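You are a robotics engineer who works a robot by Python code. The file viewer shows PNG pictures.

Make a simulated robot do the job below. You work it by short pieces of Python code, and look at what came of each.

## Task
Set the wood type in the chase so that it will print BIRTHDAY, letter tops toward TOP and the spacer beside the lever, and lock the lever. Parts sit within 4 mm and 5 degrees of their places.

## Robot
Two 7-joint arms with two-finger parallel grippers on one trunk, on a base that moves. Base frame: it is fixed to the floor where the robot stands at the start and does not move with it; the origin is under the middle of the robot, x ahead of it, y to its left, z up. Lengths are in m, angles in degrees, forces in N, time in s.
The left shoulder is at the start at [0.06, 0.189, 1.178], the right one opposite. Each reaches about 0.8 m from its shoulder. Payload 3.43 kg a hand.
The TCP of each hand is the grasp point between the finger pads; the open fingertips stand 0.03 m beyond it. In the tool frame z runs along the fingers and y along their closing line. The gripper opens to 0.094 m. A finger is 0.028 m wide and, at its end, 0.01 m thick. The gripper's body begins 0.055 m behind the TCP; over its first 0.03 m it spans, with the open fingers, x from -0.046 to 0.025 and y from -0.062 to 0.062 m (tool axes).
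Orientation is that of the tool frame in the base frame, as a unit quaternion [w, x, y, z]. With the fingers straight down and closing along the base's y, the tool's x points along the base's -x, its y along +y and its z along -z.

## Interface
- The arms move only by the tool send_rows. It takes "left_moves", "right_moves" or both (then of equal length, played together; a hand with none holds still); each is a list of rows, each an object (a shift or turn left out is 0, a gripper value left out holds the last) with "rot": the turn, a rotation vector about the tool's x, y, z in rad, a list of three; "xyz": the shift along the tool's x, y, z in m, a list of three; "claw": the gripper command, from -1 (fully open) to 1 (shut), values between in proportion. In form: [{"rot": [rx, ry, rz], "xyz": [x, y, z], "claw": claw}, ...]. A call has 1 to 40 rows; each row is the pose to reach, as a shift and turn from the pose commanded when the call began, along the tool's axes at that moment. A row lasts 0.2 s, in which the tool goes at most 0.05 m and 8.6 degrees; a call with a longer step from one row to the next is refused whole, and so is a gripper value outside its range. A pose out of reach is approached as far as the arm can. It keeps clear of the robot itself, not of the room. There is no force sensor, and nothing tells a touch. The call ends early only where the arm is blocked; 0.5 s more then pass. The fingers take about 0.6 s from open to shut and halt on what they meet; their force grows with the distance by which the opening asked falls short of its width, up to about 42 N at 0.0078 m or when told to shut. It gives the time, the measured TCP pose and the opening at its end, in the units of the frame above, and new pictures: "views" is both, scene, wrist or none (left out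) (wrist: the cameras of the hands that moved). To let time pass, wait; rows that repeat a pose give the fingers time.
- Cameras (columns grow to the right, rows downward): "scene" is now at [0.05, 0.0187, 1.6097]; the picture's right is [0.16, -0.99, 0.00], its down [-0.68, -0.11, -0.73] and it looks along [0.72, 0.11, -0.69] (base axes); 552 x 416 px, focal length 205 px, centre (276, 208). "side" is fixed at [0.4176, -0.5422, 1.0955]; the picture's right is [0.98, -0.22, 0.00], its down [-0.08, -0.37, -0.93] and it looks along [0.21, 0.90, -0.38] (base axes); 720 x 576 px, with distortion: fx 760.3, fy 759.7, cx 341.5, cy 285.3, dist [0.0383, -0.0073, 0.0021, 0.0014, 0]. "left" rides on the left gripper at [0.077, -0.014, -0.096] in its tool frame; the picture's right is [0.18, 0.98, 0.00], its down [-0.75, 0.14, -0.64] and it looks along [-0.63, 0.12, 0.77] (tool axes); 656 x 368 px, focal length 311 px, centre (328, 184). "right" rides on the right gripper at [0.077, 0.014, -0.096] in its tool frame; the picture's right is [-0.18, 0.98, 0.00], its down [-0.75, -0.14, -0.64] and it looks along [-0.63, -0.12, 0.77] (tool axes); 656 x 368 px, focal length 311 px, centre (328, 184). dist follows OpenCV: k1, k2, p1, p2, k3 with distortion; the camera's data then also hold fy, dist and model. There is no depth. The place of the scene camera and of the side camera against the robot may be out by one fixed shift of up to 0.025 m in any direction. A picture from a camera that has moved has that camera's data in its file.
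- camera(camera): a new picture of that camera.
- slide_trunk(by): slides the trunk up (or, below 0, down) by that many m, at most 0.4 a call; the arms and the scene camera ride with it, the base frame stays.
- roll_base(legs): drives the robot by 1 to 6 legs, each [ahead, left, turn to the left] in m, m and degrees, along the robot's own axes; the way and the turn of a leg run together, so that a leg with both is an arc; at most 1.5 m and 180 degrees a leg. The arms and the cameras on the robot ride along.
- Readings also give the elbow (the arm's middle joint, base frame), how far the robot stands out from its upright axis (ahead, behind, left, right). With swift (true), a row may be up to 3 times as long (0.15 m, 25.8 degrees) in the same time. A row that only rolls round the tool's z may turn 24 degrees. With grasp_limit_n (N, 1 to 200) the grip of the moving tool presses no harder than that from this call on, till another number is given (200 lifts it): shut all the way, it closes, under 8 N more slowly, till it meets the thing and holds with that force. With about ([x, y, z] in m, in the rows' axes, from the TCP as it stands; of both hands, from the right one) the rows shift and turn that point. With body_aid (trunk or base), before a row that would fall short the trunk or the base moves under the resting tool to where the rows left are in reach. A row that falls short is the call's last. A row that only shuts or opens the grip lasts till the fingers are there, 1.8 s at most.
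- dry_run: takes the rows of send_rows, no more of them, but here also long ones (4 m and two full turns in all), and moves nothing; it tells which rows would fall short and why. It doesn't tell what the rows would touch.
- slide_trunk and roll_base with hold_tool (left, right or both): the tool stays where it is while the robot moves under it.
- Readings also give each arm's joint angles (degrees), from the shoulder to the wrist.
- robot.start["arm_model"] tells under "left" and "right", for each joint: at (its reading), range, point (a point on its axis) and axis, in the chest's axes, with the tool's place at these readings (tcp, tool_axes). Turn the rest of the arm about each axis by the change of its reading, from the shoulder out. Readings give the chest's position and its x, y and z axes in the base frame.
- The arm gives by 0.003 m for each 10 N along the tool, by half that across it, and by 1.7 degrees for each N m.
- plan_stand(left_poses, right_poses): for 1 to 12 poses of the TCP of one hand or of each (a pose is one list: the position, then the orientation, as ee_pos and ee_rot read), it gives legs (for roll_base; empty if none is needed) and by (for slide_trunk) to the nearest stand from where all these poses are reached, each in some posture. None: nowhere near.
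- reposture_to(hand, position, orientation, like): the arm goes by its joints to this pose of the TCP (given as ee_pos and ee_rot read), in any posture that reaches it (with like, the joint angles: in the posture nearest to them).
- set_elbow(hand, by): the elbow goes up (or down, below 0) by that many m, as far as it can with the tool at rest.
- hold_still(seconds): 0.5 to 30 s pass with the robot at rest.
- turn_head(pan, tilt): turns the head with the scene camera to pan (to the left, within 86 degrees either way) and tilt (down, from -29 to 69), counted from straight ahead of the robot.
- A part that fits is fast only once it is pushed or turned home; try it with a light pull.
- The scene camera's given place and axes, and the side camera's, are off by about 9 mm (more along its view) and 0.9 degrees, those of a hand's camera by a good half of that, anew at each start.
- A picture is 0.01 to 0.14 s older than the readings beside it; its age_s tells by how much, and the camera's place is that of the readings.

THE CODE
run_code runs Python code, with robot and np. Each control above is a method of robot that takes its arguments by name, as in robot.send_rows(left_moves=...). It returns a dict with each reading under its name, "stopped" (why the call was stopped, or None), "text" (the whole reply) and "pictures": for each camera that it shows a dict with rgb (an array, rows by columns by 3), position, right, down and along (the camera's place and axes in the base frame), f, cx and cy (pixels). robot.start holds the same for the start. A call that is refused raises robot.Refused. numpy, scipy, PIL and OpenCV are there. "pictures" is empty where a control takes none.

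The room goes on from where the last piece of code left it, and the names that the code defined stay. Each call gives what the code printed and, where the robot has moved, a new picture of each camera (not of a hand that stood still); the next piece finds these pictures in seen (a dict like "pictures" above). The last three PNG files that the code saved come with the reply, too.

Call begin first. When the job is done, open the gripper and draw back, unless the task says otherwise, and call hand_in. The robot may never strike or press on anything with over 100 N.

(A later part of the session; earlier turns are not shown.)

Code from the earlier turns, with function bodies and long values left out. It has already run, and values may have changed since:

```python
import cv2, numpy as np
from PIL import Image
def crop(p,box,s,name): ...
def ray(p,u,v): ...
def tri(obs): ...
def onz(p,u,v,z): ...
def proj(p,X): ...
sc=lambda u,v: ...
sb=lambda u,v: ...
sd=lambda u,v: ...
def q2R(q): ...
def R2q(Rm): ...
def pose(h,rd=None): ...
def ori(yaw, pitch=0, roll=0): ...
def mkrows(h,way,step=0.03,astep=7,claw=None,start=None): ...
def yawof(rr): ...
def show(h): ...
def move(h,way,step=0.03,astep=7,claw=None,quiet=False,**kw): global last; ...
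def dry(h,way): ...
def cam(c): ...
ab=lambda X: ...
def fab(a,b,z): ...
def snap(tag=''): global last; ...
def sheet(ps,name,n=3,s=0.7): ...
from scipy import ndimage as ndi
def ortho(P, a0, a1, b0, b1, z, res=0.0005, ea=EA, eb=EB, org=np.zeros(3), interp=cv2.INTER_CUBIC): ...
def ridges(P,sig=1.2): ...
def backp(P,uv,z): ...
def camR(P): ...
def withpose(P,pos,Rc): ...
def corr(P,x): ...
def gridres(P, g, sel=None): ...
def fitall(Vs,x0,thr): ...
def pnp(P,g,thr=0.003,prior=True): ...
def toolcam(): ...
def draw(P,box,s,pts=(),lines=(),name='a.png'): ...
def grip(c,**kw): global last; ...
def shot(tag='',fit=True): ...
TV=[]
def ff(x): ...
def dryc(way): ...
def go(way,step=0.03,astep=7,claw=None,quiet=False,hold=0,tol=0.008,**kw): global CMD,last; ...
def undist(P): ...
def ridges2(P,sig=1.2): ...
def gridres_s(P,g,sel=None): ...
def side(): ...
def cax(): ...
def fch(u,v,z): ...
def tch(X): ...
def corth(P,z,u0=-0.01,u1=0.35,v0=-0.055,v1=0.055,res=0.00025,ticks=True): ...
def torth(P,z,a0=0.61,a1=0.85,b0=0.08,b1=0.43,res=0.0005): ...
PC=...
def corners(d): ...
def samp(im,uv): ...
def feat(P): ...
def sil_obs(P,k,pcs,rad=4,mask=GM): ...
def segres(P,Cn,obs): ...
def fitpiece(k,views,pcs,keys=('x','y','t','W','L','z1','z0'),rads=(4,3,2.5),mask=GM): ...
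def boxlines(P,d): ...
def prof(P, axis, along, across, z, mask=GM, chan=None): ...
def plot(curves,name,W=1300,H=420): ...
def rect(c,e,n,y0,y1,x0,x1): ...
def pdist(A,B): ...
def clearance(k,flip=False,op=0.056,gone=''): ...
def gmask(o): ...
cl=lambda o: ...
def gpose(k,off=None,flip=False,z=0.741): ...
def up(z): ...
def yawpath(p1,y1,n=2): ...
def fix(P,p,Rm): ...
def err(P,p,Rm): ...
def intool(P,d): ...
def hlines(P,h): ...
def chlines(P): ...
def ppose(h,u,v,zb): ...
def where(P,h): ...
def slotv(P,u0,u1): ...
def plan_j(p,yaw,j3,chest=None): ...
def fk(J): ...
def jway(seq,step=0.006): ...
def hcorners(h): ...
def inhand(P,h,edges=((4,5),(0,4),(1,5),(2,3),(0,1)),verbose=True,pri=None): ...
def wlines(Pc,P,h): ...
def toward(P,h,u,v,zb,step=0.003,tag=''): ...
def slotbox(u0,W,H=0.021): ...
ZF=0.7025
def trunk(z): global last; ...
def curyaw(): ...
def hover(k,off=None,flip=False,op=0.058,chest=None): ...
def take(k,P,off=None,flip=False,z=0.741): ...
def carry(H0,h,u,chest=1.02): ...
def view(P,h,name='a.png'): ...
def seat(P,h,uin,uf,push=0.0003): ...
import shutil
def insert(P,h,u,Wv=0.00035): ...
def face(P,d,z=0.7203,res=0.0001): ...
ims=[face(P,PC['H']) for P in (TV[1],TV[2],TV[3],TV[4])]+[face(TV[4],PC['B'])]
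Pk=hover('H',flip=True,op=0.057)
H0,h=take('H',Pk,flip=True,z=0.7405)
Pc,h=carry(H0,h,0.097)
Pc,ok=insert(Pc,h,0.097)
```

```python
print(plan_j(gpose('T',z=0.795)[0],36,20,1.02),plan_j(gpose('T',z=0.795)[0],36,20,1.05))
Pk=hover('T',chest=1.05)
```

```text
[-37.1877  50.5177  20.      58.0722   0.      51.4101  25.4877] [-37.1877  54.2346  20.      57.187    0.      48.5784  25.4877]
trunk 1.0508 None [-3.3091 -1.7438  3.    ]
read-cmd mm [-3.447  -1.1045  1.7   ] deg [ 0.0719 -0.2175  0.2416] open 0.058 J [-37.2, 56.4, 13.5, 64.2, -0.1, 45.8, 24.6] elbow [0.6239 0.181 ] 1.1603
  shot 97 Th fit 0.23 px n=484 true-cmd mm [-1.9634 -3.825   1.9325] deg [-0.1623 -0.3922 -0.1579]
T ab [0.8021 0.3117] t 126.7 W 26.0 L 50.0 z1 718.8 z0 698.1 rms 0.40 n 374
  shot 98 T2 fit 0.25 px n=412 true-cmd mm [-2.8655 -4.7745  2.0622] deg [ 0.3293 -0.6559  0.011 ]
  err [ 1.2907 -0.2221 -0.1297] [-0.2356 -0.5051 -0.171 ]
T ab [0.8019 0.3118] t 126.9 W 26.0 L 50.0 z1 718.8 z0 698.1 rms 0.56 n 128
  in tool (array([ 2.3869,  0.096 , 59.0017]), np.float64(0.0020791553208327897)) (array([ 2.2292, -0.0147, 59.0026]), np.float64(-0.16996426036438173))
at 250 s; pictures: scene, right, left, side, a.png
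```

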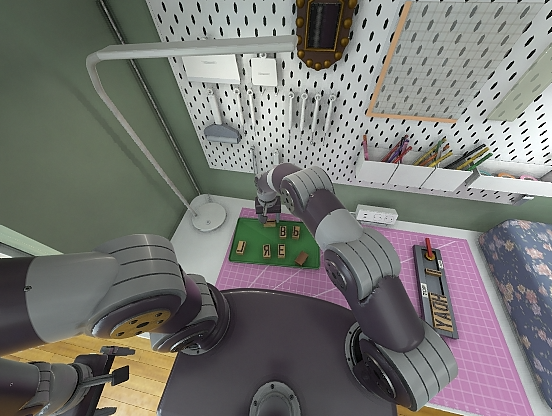

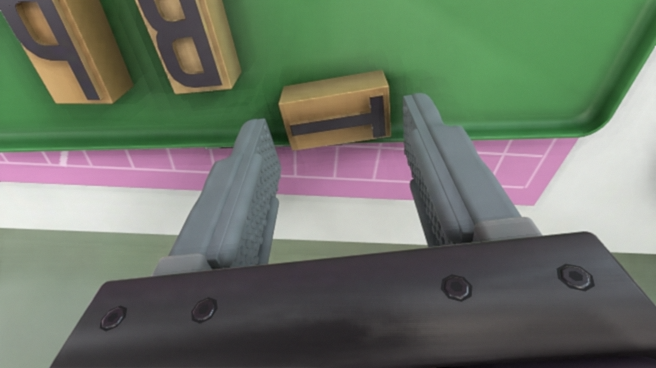

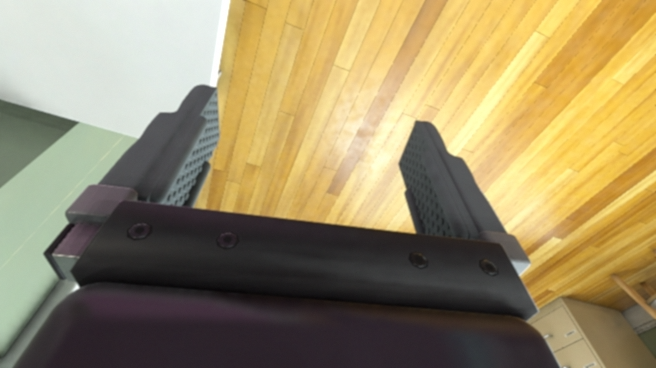

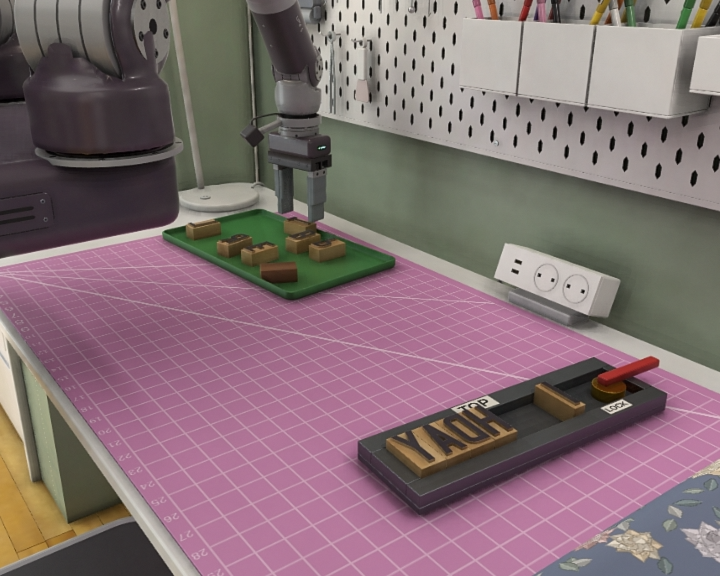

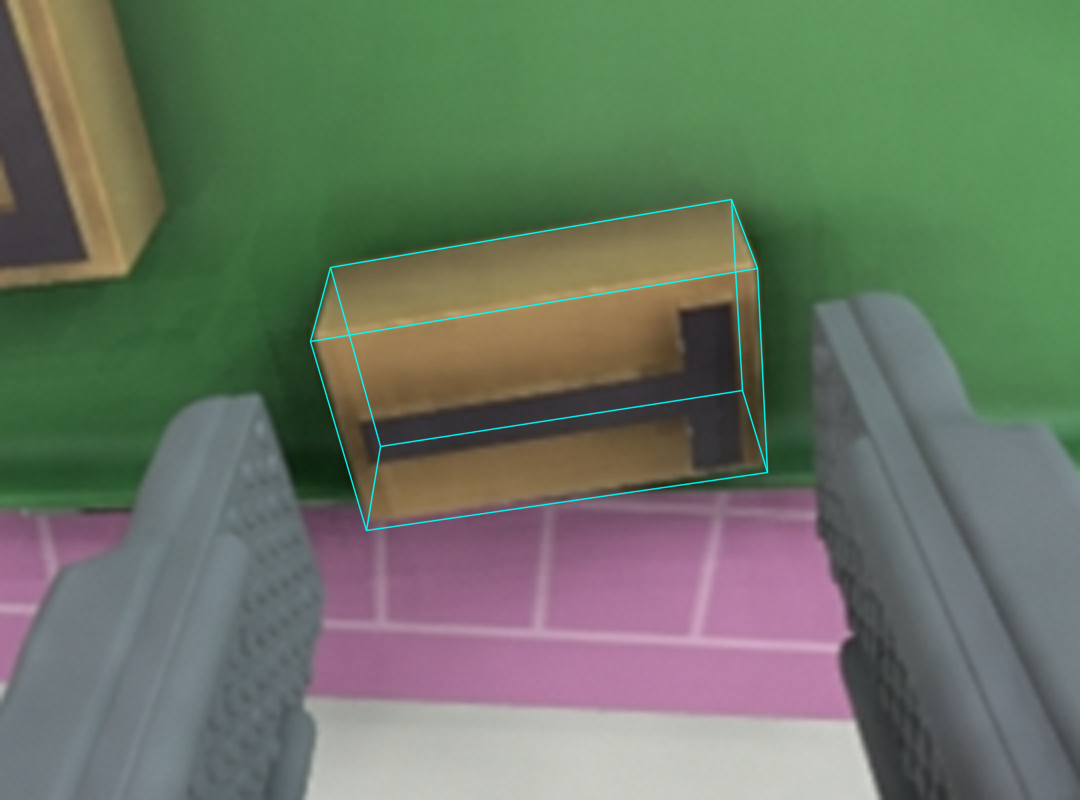

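```python
H0,h=take('T',Pk,off=0.0035,z=0.7405)
shutil.copy('a.png','c.png')
Pc,h=carry(H0,h,0.123)
Pc,ok=insert(Pc,h,0.123)
if ok: Q=seat(Pc,h,0.122,0.117)
```

```text
shot 99 T3 fit 0.26 px n=417 true-cmd mm [-2.0672 -4.9611  1.7062] deg [ 0.3682 -0.482   0.1678]
  err [-0.5285 -0.6267  0.356 ] [-0.1341  0.1164 -0.1575]
open 0.0494 None
  shot 100 T4 fit 0.28 px n=435 true-cmd mm [-2.6261 -4.8167  2.2324] deg [ 0.3176 -0.6235  0.1712]
  shot 101 T5 fit 0.24 px n=360 true-cmd mm [-1.8036 -6.0643  1.9498] deg [ 0.0502 -0.1439  0.1477]
  inhand {'x': 3.65, 'y': -0.13, 'z': 43.73, 'rx': -0.02, 'ry': -0.05, 'rz': 0.12, 'L': 49.86} rms 0.45 n 125
trunk 1.0208 None [-2.9091 -2.1438  3.6   ]
read-cmd mm [-0.5591 -2.2357  0.6734] deg [-0.0538 -0.1701  0.3532] open 0.0494 J [51.2, 28.5, 27.5, 96.7, -0.3, 27.2, -46.5] elbow [ 0.534  -0.1739] 1.221
  shot 102 over fit 0.24 px n=3515 true-cmd mm [-0.4357 -2.6567  1.122 ] deg [-0.0564 -0.0629  0.2754]
  inhand {'x': 3.54, 'y': -0.13, 'z': 43.76, 'rx': -0.03, 'ry': -0.12, 'rz': -0.0, 'L': 49.68} rms 0.51 n 127
  piece bottom centre u,v,z [121.8466  -2.4303 747.3935] tilt about u,v,z [-0.0662  0.0084  0.3953]
  shot 103  fit 0.26 px n=3478 true-cmd mm [-1.5962 -2.1975  1.225 ] deg [-0.1169 -0.0315  0.2113]
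  piece bottom centre u,v,z [122.0205   0.7878 728.4062] tilt about u,v,z [-0.0467  0.0496 -0.0641]
  inhand {'x': 3.58, 'y': -0.12, 'z': 43.76, 'rx': -0.03, 'ry': -0.01, 'rz': 0.01, 'L': 49.68} rms 0.52 n 118
  shot 104  fit 0.27 px n=3406 true-cmd mm [-1.3056 -1.5742  2.1419] deg [-0.1588  0.0105  0.1228]
  piece bottom centre u,v,z [123.4405   0.477  717.7203] tilt about u,v,z [-0.0256  0.0535 -0.0885]
  shot 105  fit 0.27 px n=3447 true-cmd mm [-0.8004 -1.6758  1.5564] deg [-0.2354 -0.0116  0.0504]
  piece bottom centre u,v,z [123.439   -0.3203 715.715 ] tilt about u,v,z [-0.0797  0.0045 -0.0724]
  shot 106  fit 0.28 px n=3431 true-cmd mm [-0.8863 -2.128   1.6154] deg [-0.1388  0.16   -0.0416]
  piece bottom centre u,v,z [122.6693  -0.2789 710.5671] tilt about u,v,z [ 0.1481  0.1295 -0.0923]
  piece bottom centre u,v,z [122.6693  -0.2789 710.5671] tilt about u,v,z [ 0.1481  0.1295 -0.0923]
  inhand {'x': 3.73, 'y': -0.15, 'z': 44.6, 'rx': 0.15, 'ry': -0.08, 'rz': -0.02} rms 0.26 n 90
entered True
  shot 107  fit 0.28 px n=3375 true-cmd mm [-1.4067 -2.244   1.1683] deg [ 0.0838 -0.206   0.2944]
  piece bottom centre u,v,z [121.7916   0.1114 703.3276] tilt about u,v,z [ 0.0885 -0.4191  0.3361]
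  shot 108  fit 0.28 px n=3398 true-cmd mm [-0.5539 -1.7113  1.0235] deg [0.1206 0.0545 0.0127]
  piece bottom centre u,v,z [117.5026   0.3291 703.1701] tilt about u,v,z [ 0.1214  0.2338 -0.2814]
open 0.0605 None
  shot 109 set fit 0.24 px n=3362 true-cmd mm [-1.4778 -2.1737  1.1519] deg [ 0.0843 -0.0916 -0.0093]
at 269 s; pictures: scene, right, left, side, c.png, a.png, b.png
```

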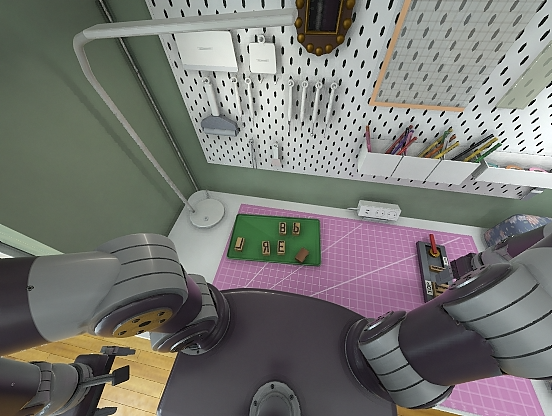

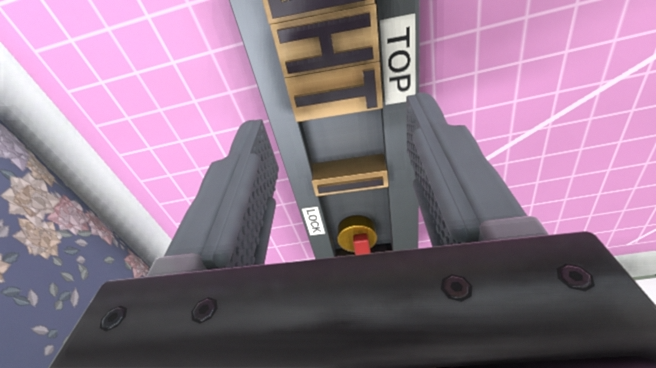

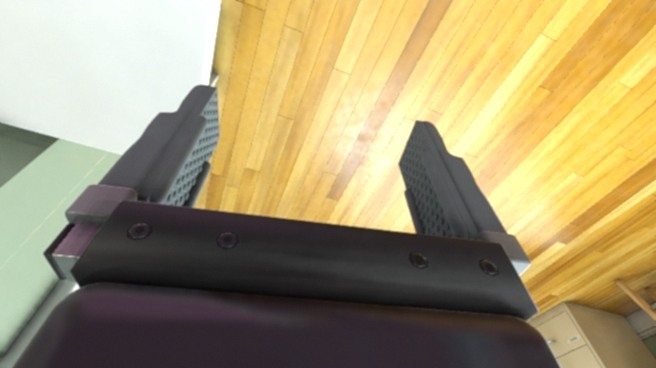

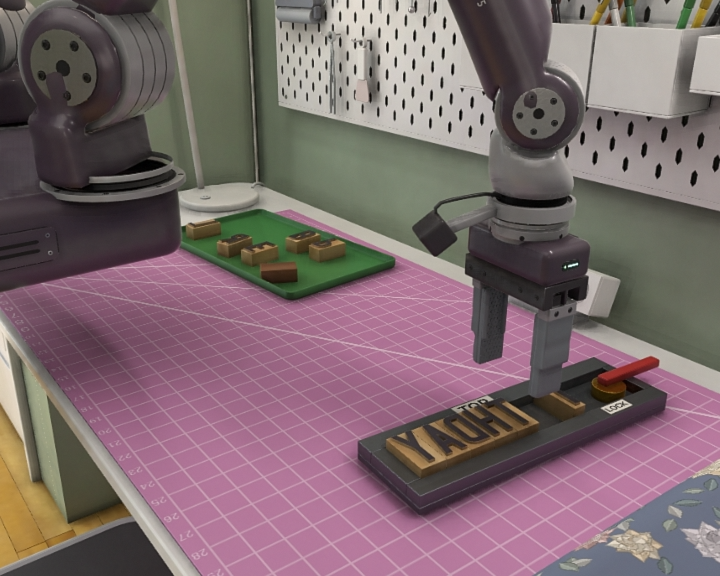

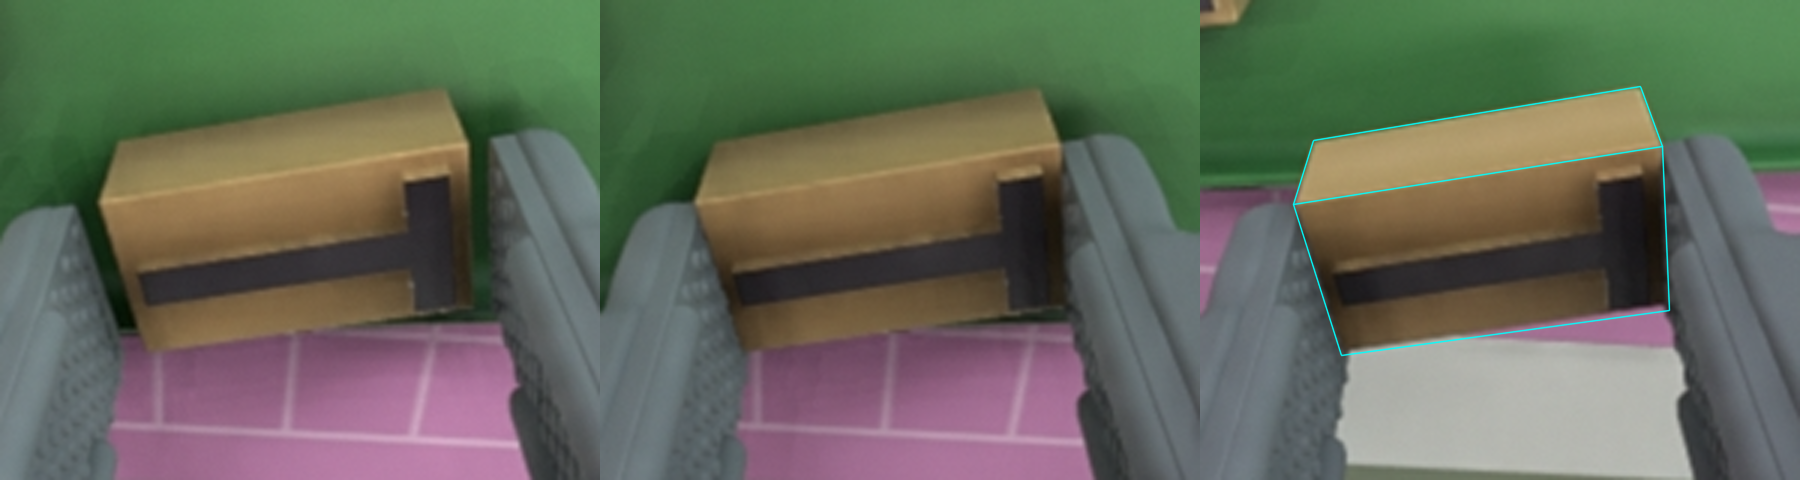

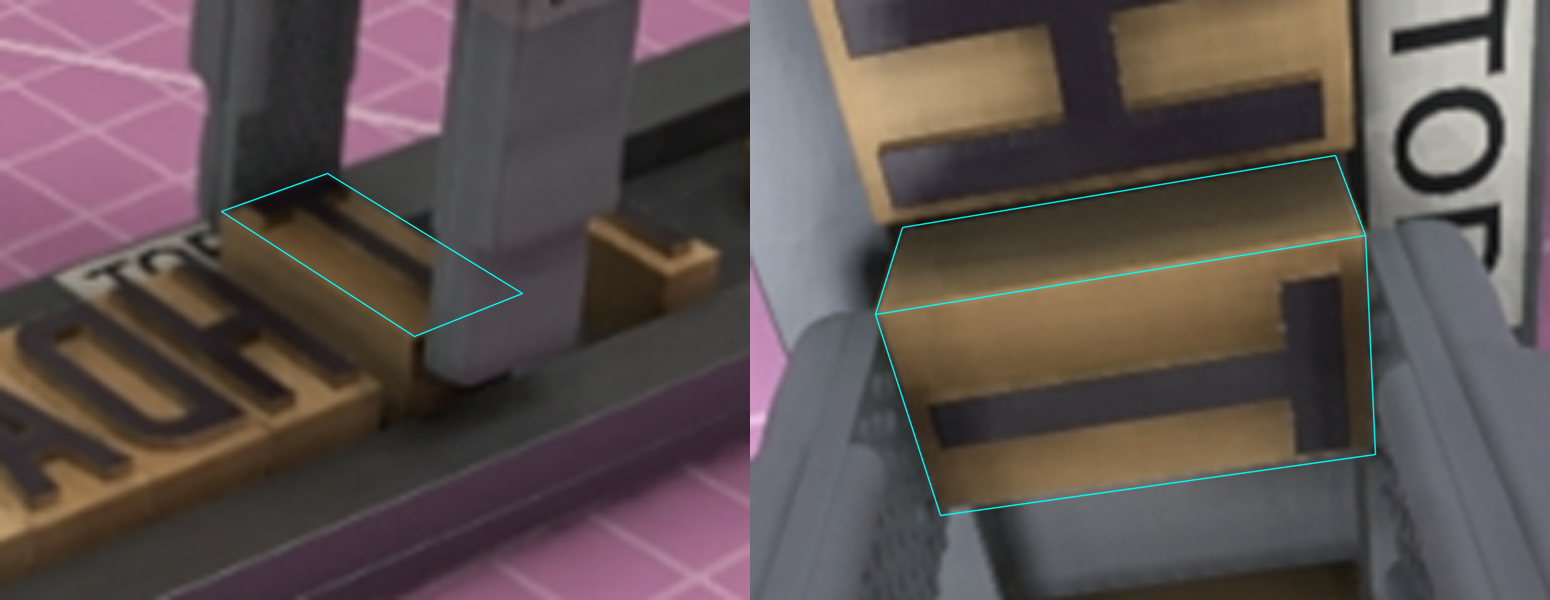

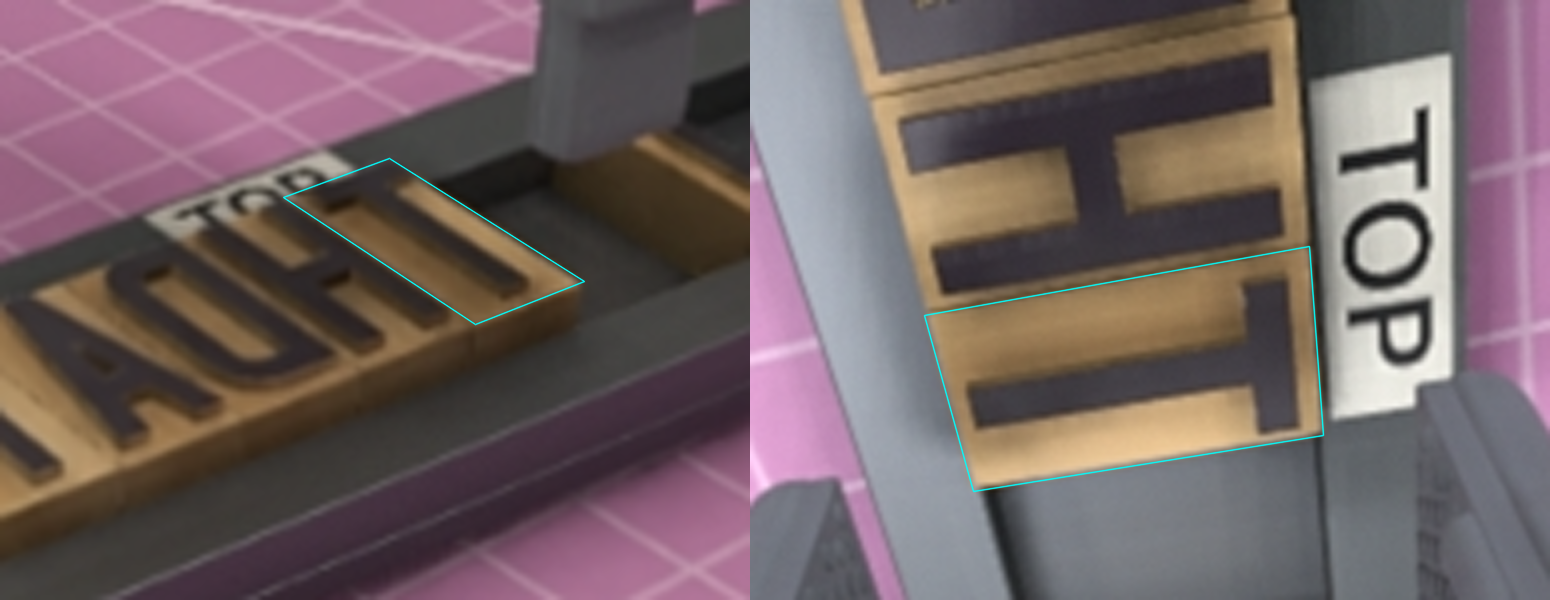

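```python
Pk=hover('R')
```

```text
read-cmd mm [-4.5092 -0.8554  1.    ] deg [-0.1005 -0.206   0.0716] open 0.059 J [-46.8, 31.5, 26.2, 91.6, -0.4, 30.7, 123.6] elbow [0.5534 0.1767] 1.2122
  shot 110 Rh fit 0.21 px n=2762 true-cmd mm [-2.785  -3.2988  2.6162] deg [-0.2265 -0.2452 -0.0369]
R ab [0.6735 0.299 ] t 37.9 W 26.0 L 50.0 z1 718.8 z0 699.2 rms 0.35 n 418
  shot 111 R2 fit 0.24 px n=2568 true-cmd mm [-1.4147 -3.7039  2.5182] deg [ 0.0504 -0.1965  0.0044]
  err [-1.1621  0.8315  0.0981] [-0.1319  0.2482 -0.0419]
R ab [0.6735 0.2991] t 38.0 W 26.0 L 50.0 z1 718.8 z0 699.2 rms 0.36 n 161
  in tool (array([ 4.0228, -0.8632, 57.7065]), np.float64(0.05605438258750199)) (array([ 3.9128, -0.9613, 57.7058]), np.float64(-0.042137561303436086))
at 275 s; pictures: scene, right, side, a.png
```

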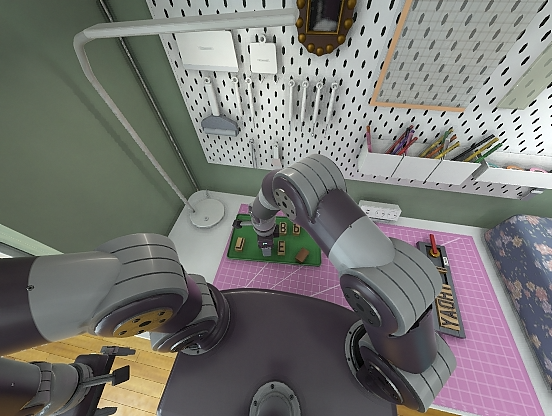

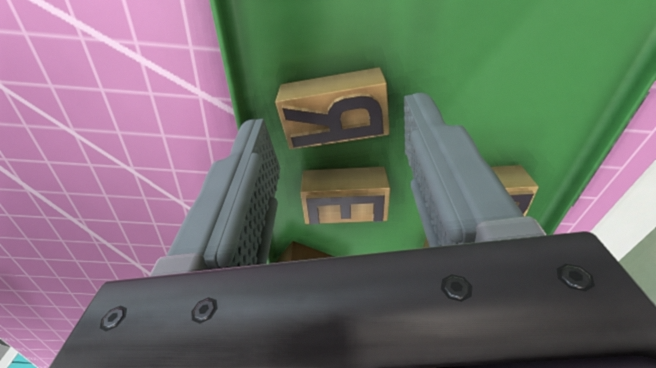

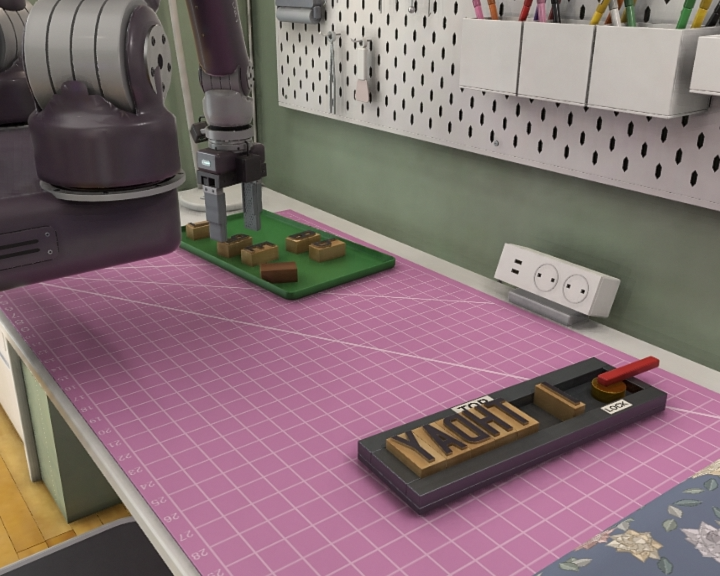

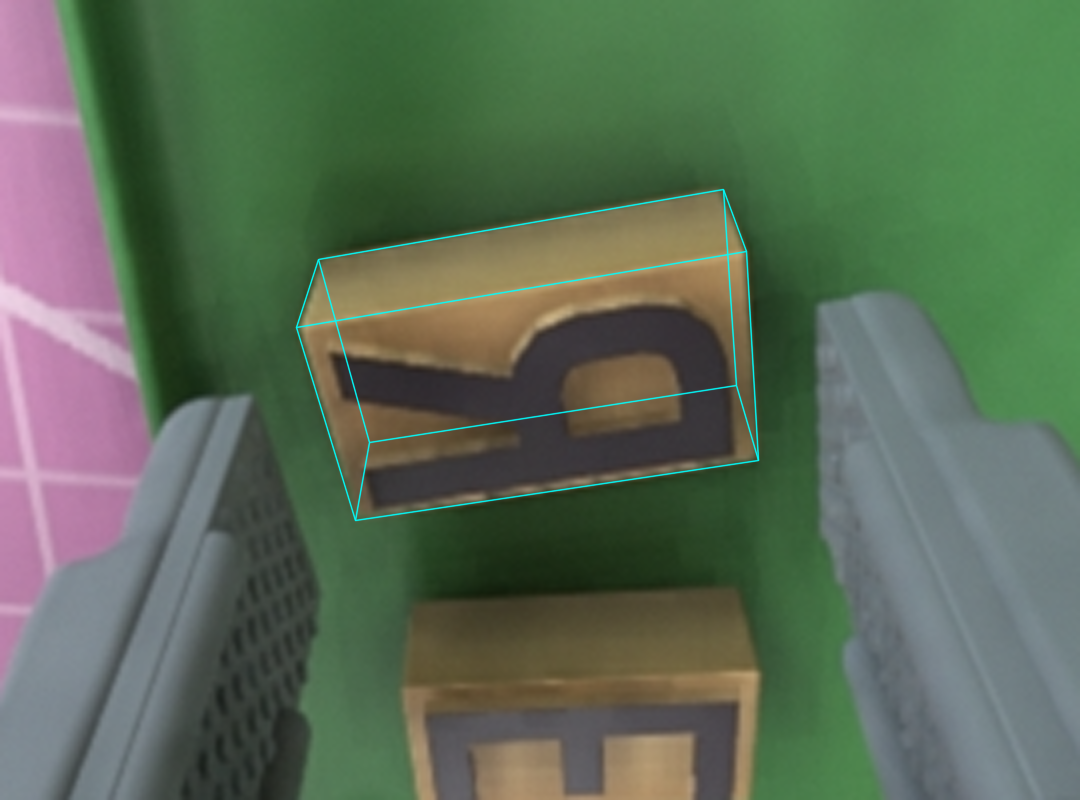

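```python
H0,h=take('R',Pk,off=0.0035,z=0.7405)
shutil.copy('a.png','c.png')
Pc,h=carry(H0,h,0.148)
Pc,ok=insert(Pc,h,0.148)
if ok: Q=seat(Pc,h,0.147,0.143)
```

```text
shot 112 R3 fit 0.26 px n=2327 true-cmd mm [-1.7239 -4.9104  2.5102] deg [ 0.3002 -0.1292  0.0503]
  err [-0.7613 -0.9857  0.008 ] [-0.1005  0.2383 -0.0463]
open 0.0493 None
  shot 113 R4 fit 0.25 px n=2364 true-cmd mm [-1.6803 -4.5706  2.9021] deg [ 0.0895 -0.196   0.0041]
  shot 114 R5 fit 0.21 px n=3023 true-cmd mm [-1.6784 -4.8715  2.1961] deg [ 0.1427 -0.2279 -0.0117]
  inhand {'x': 3.12, 'y': -0.3, 'z': 43.86, 'rx': 0.0, 'ry': 0.17, 'rz': 0.14, 'L': 50.17} rms 0.22 n 105
read-cmd mm [-2.1291 -0.5651  2.2295] deg [-0.0007 -0.1798  0.2188] open 0.0493 J [48.8, 29.9, 27.8, 92.4, 0.4, 29.5, -44.6] elbow [ 0.5444 -0.1713] 1.2172
  shot 115 over fit 0.25 px n=3550 true-cmd mm [-1.1208 -1.5449  1.8457] deg [-0.0128 -0.2902  0.2067]
  inhand {'x': 2.93, 'y': -0.12, 'z': 43.88, 'rx': -0.0, 'ry': 0.09, 'rz': 0.03, 'L': 50.04} rms 0.19 n 104
  piece bottom centre u,v,z [146.8242  -0.998  748.1169] tilt about u,v,z [-0.1062 -0.4389  0.3212]
  shot 116  fit 0.27 px n=3468 true-cmd mm [-1.0901 -1.7667  2.0125] deg [ 0.2055 -0.1869  0.0329]
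  piece bottom centre u,v,z [147.9358  -0.0263 728.468 ] tilt about u,v,z [ 0.2406  0.025  -0.1733]
  inhand {'x': 2.94, 'y': -0.11, 'z': 43.86, 'rx': -0.0, 'ry': 0.27, 'rz': 0.08, 'L': 50.07} rms 0.28 n 112
  shot 117  fit 0.27 px n=3429 true-cmd mm [-0.8729 -1.9516  2.0877] deg [ 0.3944 -0.1311 -0.2024]
  piece bottom centre u,v,z [148.1508  -0.0836 716.8745] tilt about u,v,z [ 0.1972 -0.0099 -0.2348]
  shot 118  fit 0.28 px n=3381 true-cmd mm [-1.2911 -1.3668  1.4982] deg [ 0.0308 -0.1036 -0.1501]
  piece bottom centre u,v,z [147.6878   0.4326 709.9197] tilt about u,v,z [-0.3336  0.1474  0.052 ]
  piece bottom centre u,v,z [147.6878   0.4326 709.9197] tilt about u,v,z [-0.3336  0.1474  0.052 ]
  inhand {'x': 3.25, 'y': -0.11, 'z': 44.11, 'rx': 0.09, 'ry': -0.04, 'rz': -0.19} rms 0.42 n 66
entered True
  shot 119  fit 0.30 px n=3419 true-cmd mm [-1.3385 -1.5804  1.3162] deg [ 0.0273  0.198  -0.0286]
  piece bottom centre u,v,z [146.6659  -0.1174 703.6331] tilt about u,v,z [0.0975 0.2854 0.1215]
  shot 120  fit 0.29 px n=3328 true-cmd mm [-1.0701 -1.1162  1.5429] deg [ 0.0142 -0.1637  0.032 ]
  piece bottom centre u,v,z [143.3657   0.2437 703.5106] tilt about u,v,z [-0.1328 -0.3368  0.0605]
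open 0.0603 None
  shot 121 set fit 0.25 px n=3322 true-cmd mm [-1.7655 -1.7414  0.714 ] deg [-0.0149 -0.2969  0.0423]
at 292 s; pictures: scene, right, side, c.png, a.png, b.png
```

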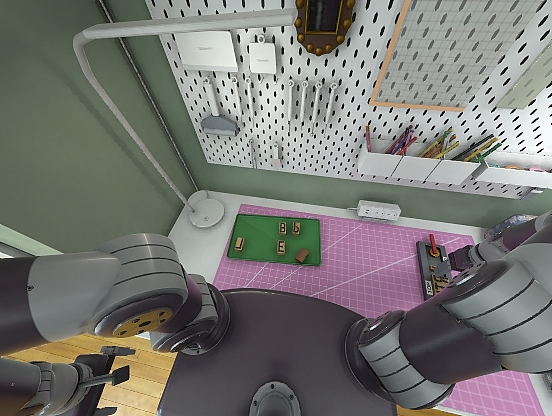

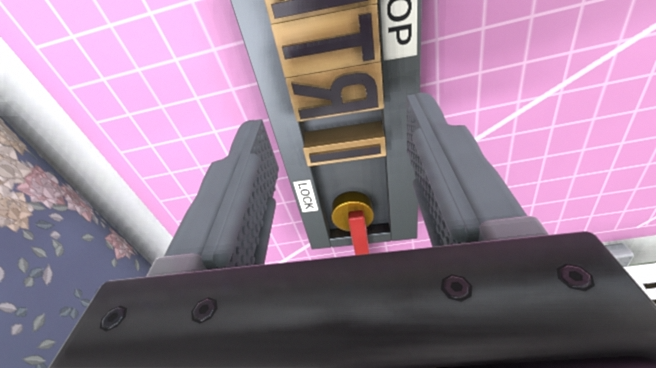

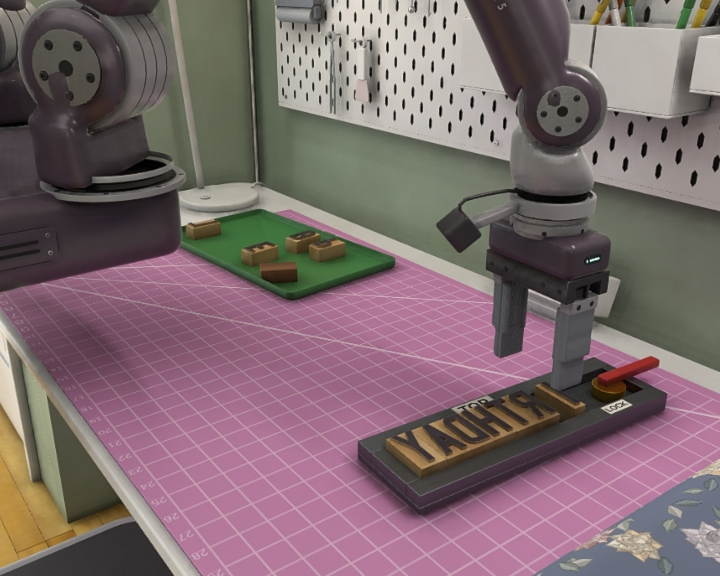

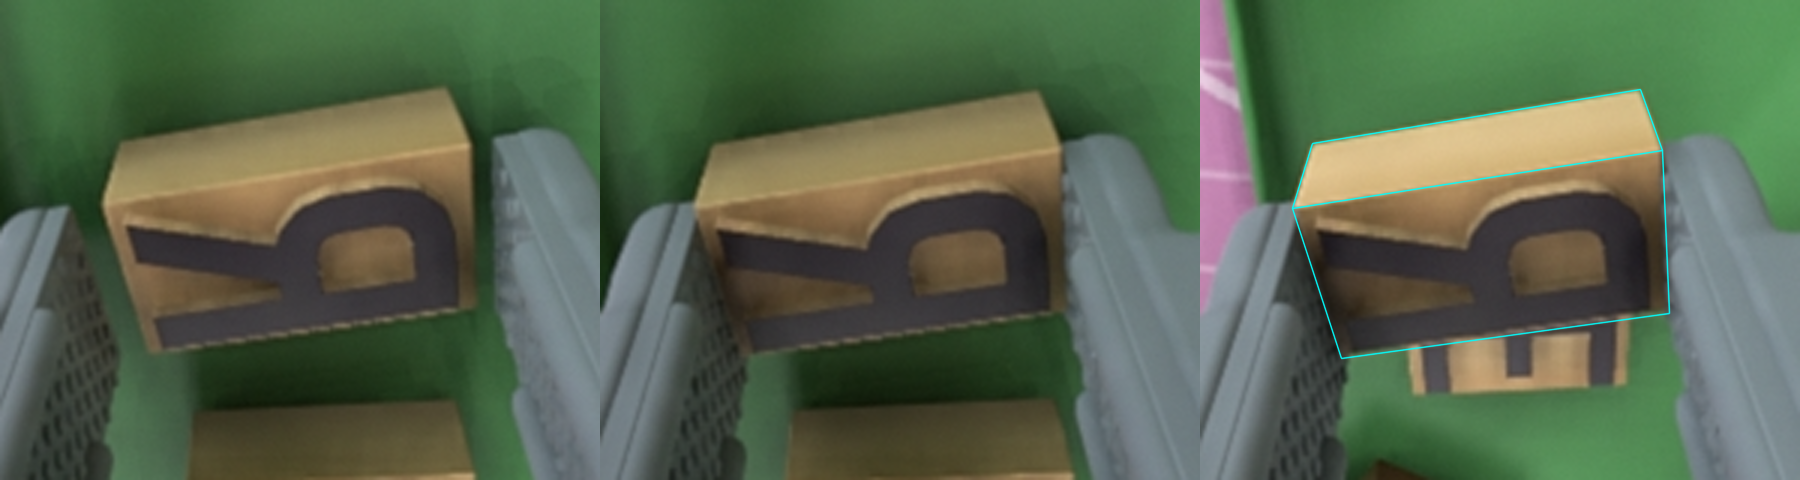

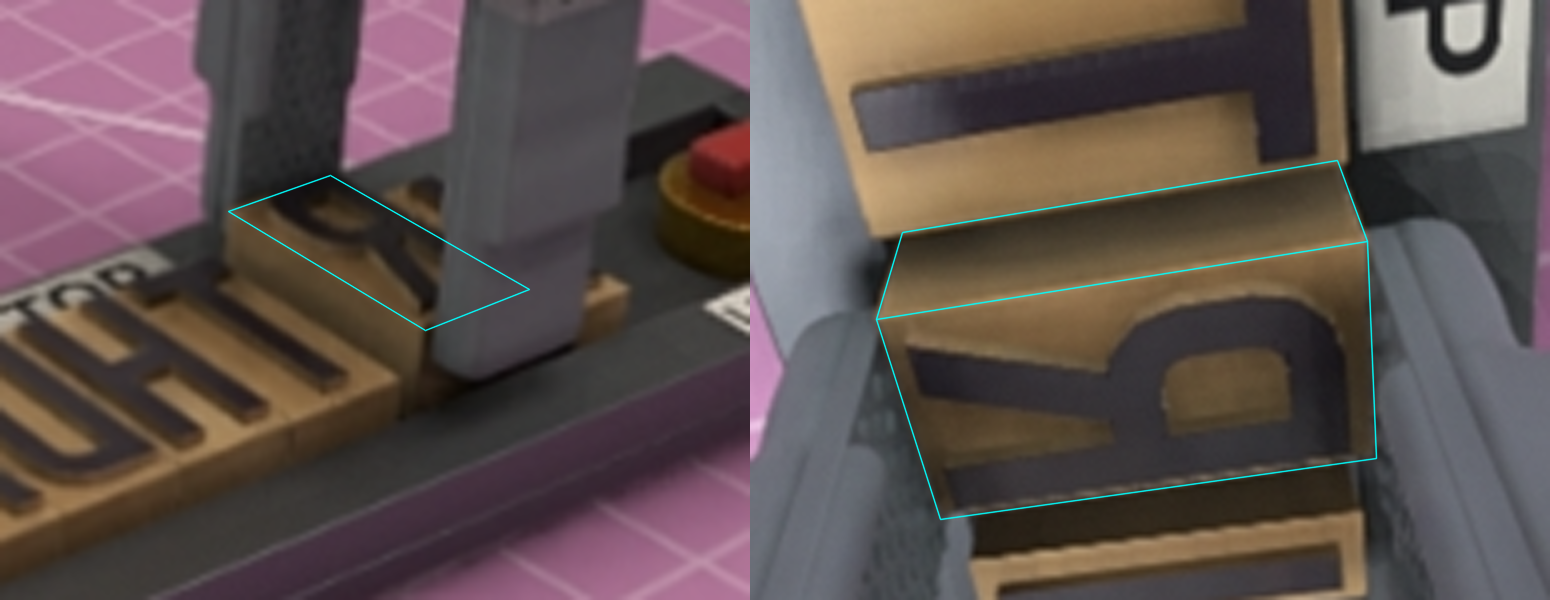

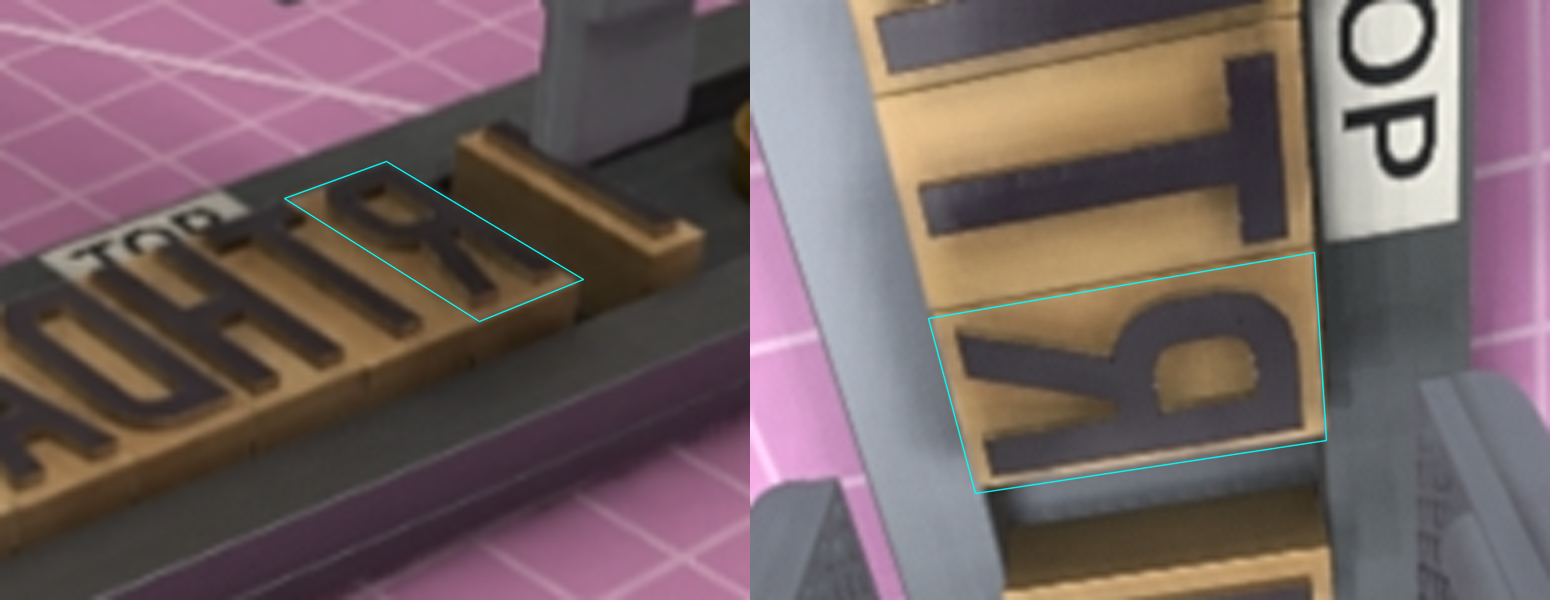

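```python
Pk=hover('B')
```

```text
read-cmd mm [-2.3784 -2.2228  1.3   ] deg [ 0.2007 -0.1108  0.1431] open 0.0574 J [-34.0, 37.6, 23.9, 81.5, 0.1, 36.6, -64.2] elbow [0.6022 0.1452] 1.1921
  shot 122 Bh fit 0.19 px n=1268 true-cmd mm [-2.7139 -4.7949  1.3997] deg [ 0.1936 -0.1209  0.1162]
B ab [0.7655 0.2488] t 212.2 W 26.0 L 50.0 z1 718.6 z0 698.3 rms 0.29 n 417
  shot 123 B2 fit 0.20 px n=665 true-cmd mm [-2.5237 -4.707   2.0518] deg [ 0.1112 -0.1263  0.2166]
  err [ 0.0271 -0.2078 -0.6521] [-0.0392  0.0728 -0.1004]
B ab [0.7655 0.2486] t 212.4 W 26.0 L 50.0 z1 718.6 z0 698.3 rms 0.32 n 160
  in tool (array([ 3.1132,  0.1717, 59.3516]), np.float64(0.05755835536769516)) (array([ 2.8971,  0.1723, 59.3513]), np.float64(-0.10039934369063153))
at 299 s; pictures: scene, right, side, a.png
```

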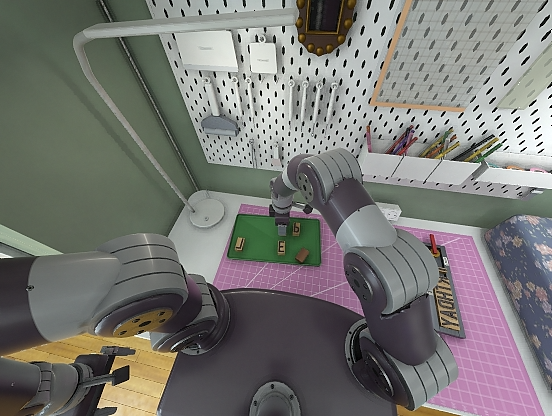

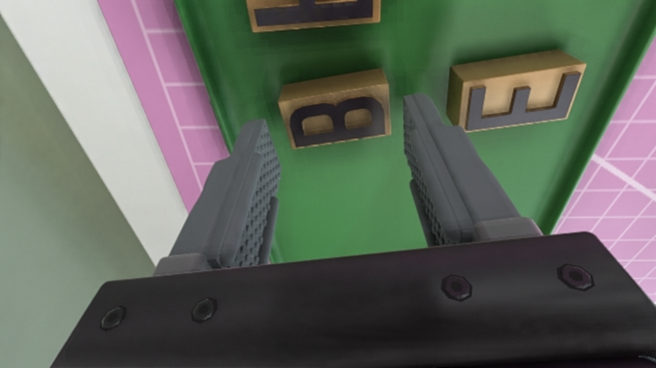

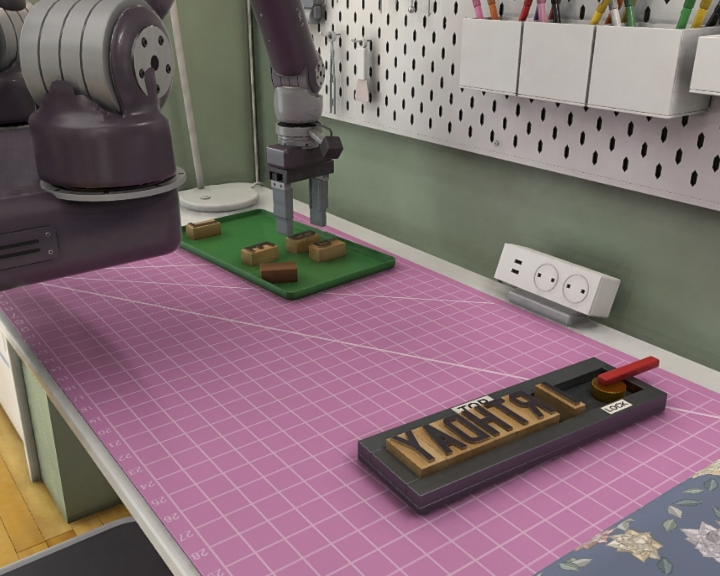

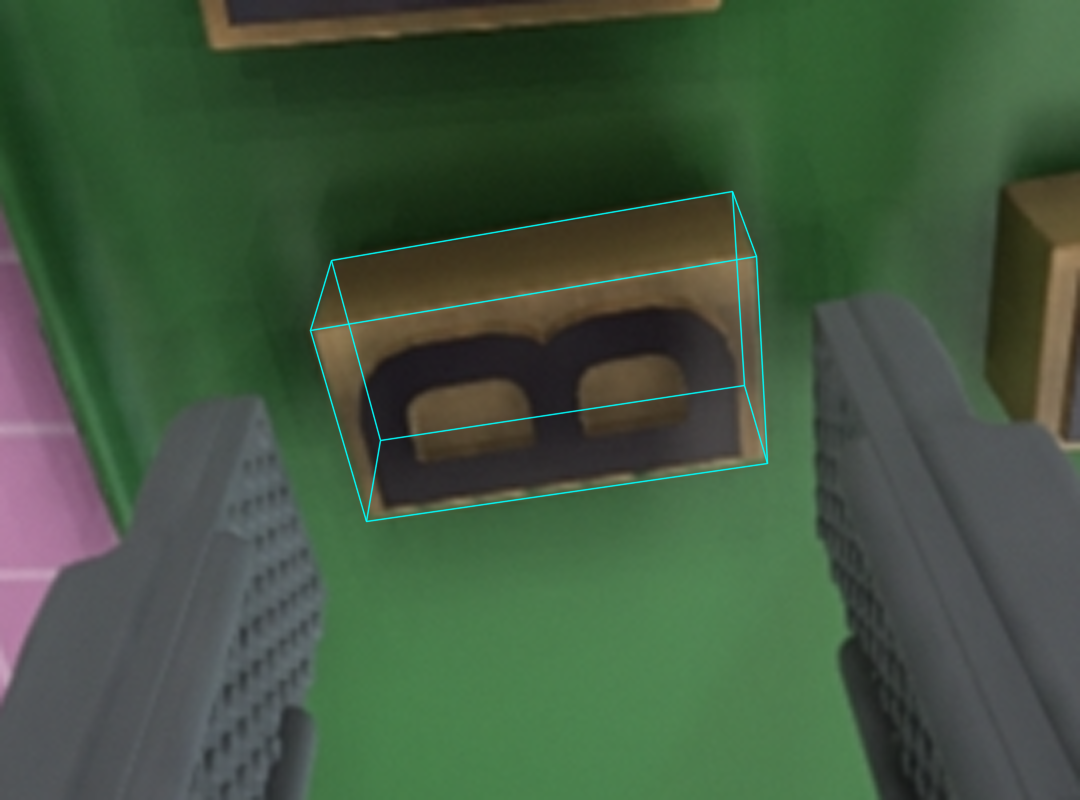

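```python
H0,h=take('B',Pk,off=0.0035,z=0.7405)
shutil.copy('a.png','c.png')
Pc,h=carry(H0,h,0.207)
Pc,ok=insert(Pc,h,0.207)
if ok:
    Pc=toward(Pc,h,0.206,0,ZF+0.0013,0.002)
    Pc=toward(Pc,h,0.192,0,ZF+0.0013,0.002)
    view(Pc,h,'b.png')
```

```text
shot 124 B3 fit 0.17 px n=540 true-cmd mm [-2.8736 -3.6683  2.7614] deg [-0.1261 -0.0363  0.3481]
  err [-1.0653 -0.2579 -0.7096] [-0.2024  0.1532 -0.1313]
open 0.0493 None
  shot 125 B4 fit 0.17 px n=561 true-cmd mm [-2.4043 -3.7419  2.574 ] deg [0.0572 0.1235 0.2967]
  shot 126 B5 fit 0.19 px n=1291 true-cmd mm [-2.6481 -3.1033  2.3954] deg [ 0.0742 -0.0294  0.3217]
  inhand {'x': 3.57, 'y': -0.2, 'z': 44.02, 'rx': 0.0, 'ry': -0.15, 'rz': 0.03, 'L': 49.98} rms 0.19 n 120
read-cmd mm [-3.4482 -3.1447  1.5873] deg [ 0.0299 -0.0296  0.1092] open 0.0493 J [43.5, 38.0, 24.4, 81.2, -0.2, 36.4, -38.5] elbow [ 0.5735 -0.1739] 1.1935
  shot 127 over fit 0.24 px n=3355 true-cmd mm [-2.0789 -3.0529  0.2723] deg [ 0.09    0.0171 -0.0553]
  inhand {'x': 3.59, 'y': -0.02, 'z': 44.02, 'rx': -0.0, 'ry': 0.14, 'rz': -0.17, 'L': 49.93} rms 0.26 n 111
  piece bottom centre u,v,z [204.0088  -1.9392 746.5759] tilt about u,v,z [0.095  0.1368 0.1393]
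  shot 128  fit 0.27 px n=3381 true-cmd mm [-1.6967 -2.022   0.8386] deg [-0.055  -0.0067  0.1452]
  piece bottom centre u,v,z [207.6842   0.7211 728.8681] tilt about u,v,z [-0.1446  0.0258  0.2005]
  inhand {'x': 3.65, 'y': -0.05, 'z': 44.02, 'rx': 0.01, 'ry': 0.27, 'rz': -0.07, 'L': 49.99} rms 0.25 n 105
  shot 129  fit 0.28 px n=3410 true-cmd mm [-1.5523 -1.5448  2.5235] deg [-0.1914  0.0229  0.2562]
  piece bottom centre u,v,z [207.239    0.3034 718.4898] tilt about u,v,z [-0.1189  0.0732  0.1109]
  shot 130  fit 0.30 px n=3420 true-cmd mm [-2.2989 -1.94    1.802 ] deg [ 0.2795  0.0297 -0.0558]
  piece bottom centre u,v,z [206.2803   0.2385 709.7703] tilt about u,v,z [ 0.4464 -0.1499 -0.3121]
  piece bottom centre u,v,z [206.2803   0.2385 709.7703] tilt about u,v,z [ 0.4464 -0.1499 -0.3121]
  inhand {'x': 3.88, 'y': -0.09, 'z': 44.71, 'rx': 0.03, 'ry': -0.06, 'rz': -0.08} rms 0.24 n 64
entered True
  shot 131  fit 0.31 px n=3386 true-cmd mm [-2.1596 -2.2111  2.3946] deg [ 0.3953 -0.1058  0.0745]
  piece bottom centre u,v,z [206.1692  -0.261  704.3821] tilt about u,v,z [ 0.064  -0.1666  0.13  ]
  shot 132  fit 0.31 px n=3266 true-cmd mm [-1.4318 -2.0036  1.65  ] deg [ 0.1034 -0.0154  0.4078]
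  piece bottom centre u,v,z [192.6169  -0.2572 703.0678] tilt about u,v,z [-0.2459  0.1813  0.3333]
at 313 s; pictures: scene, right, side, c.png, a.png, b.png
```

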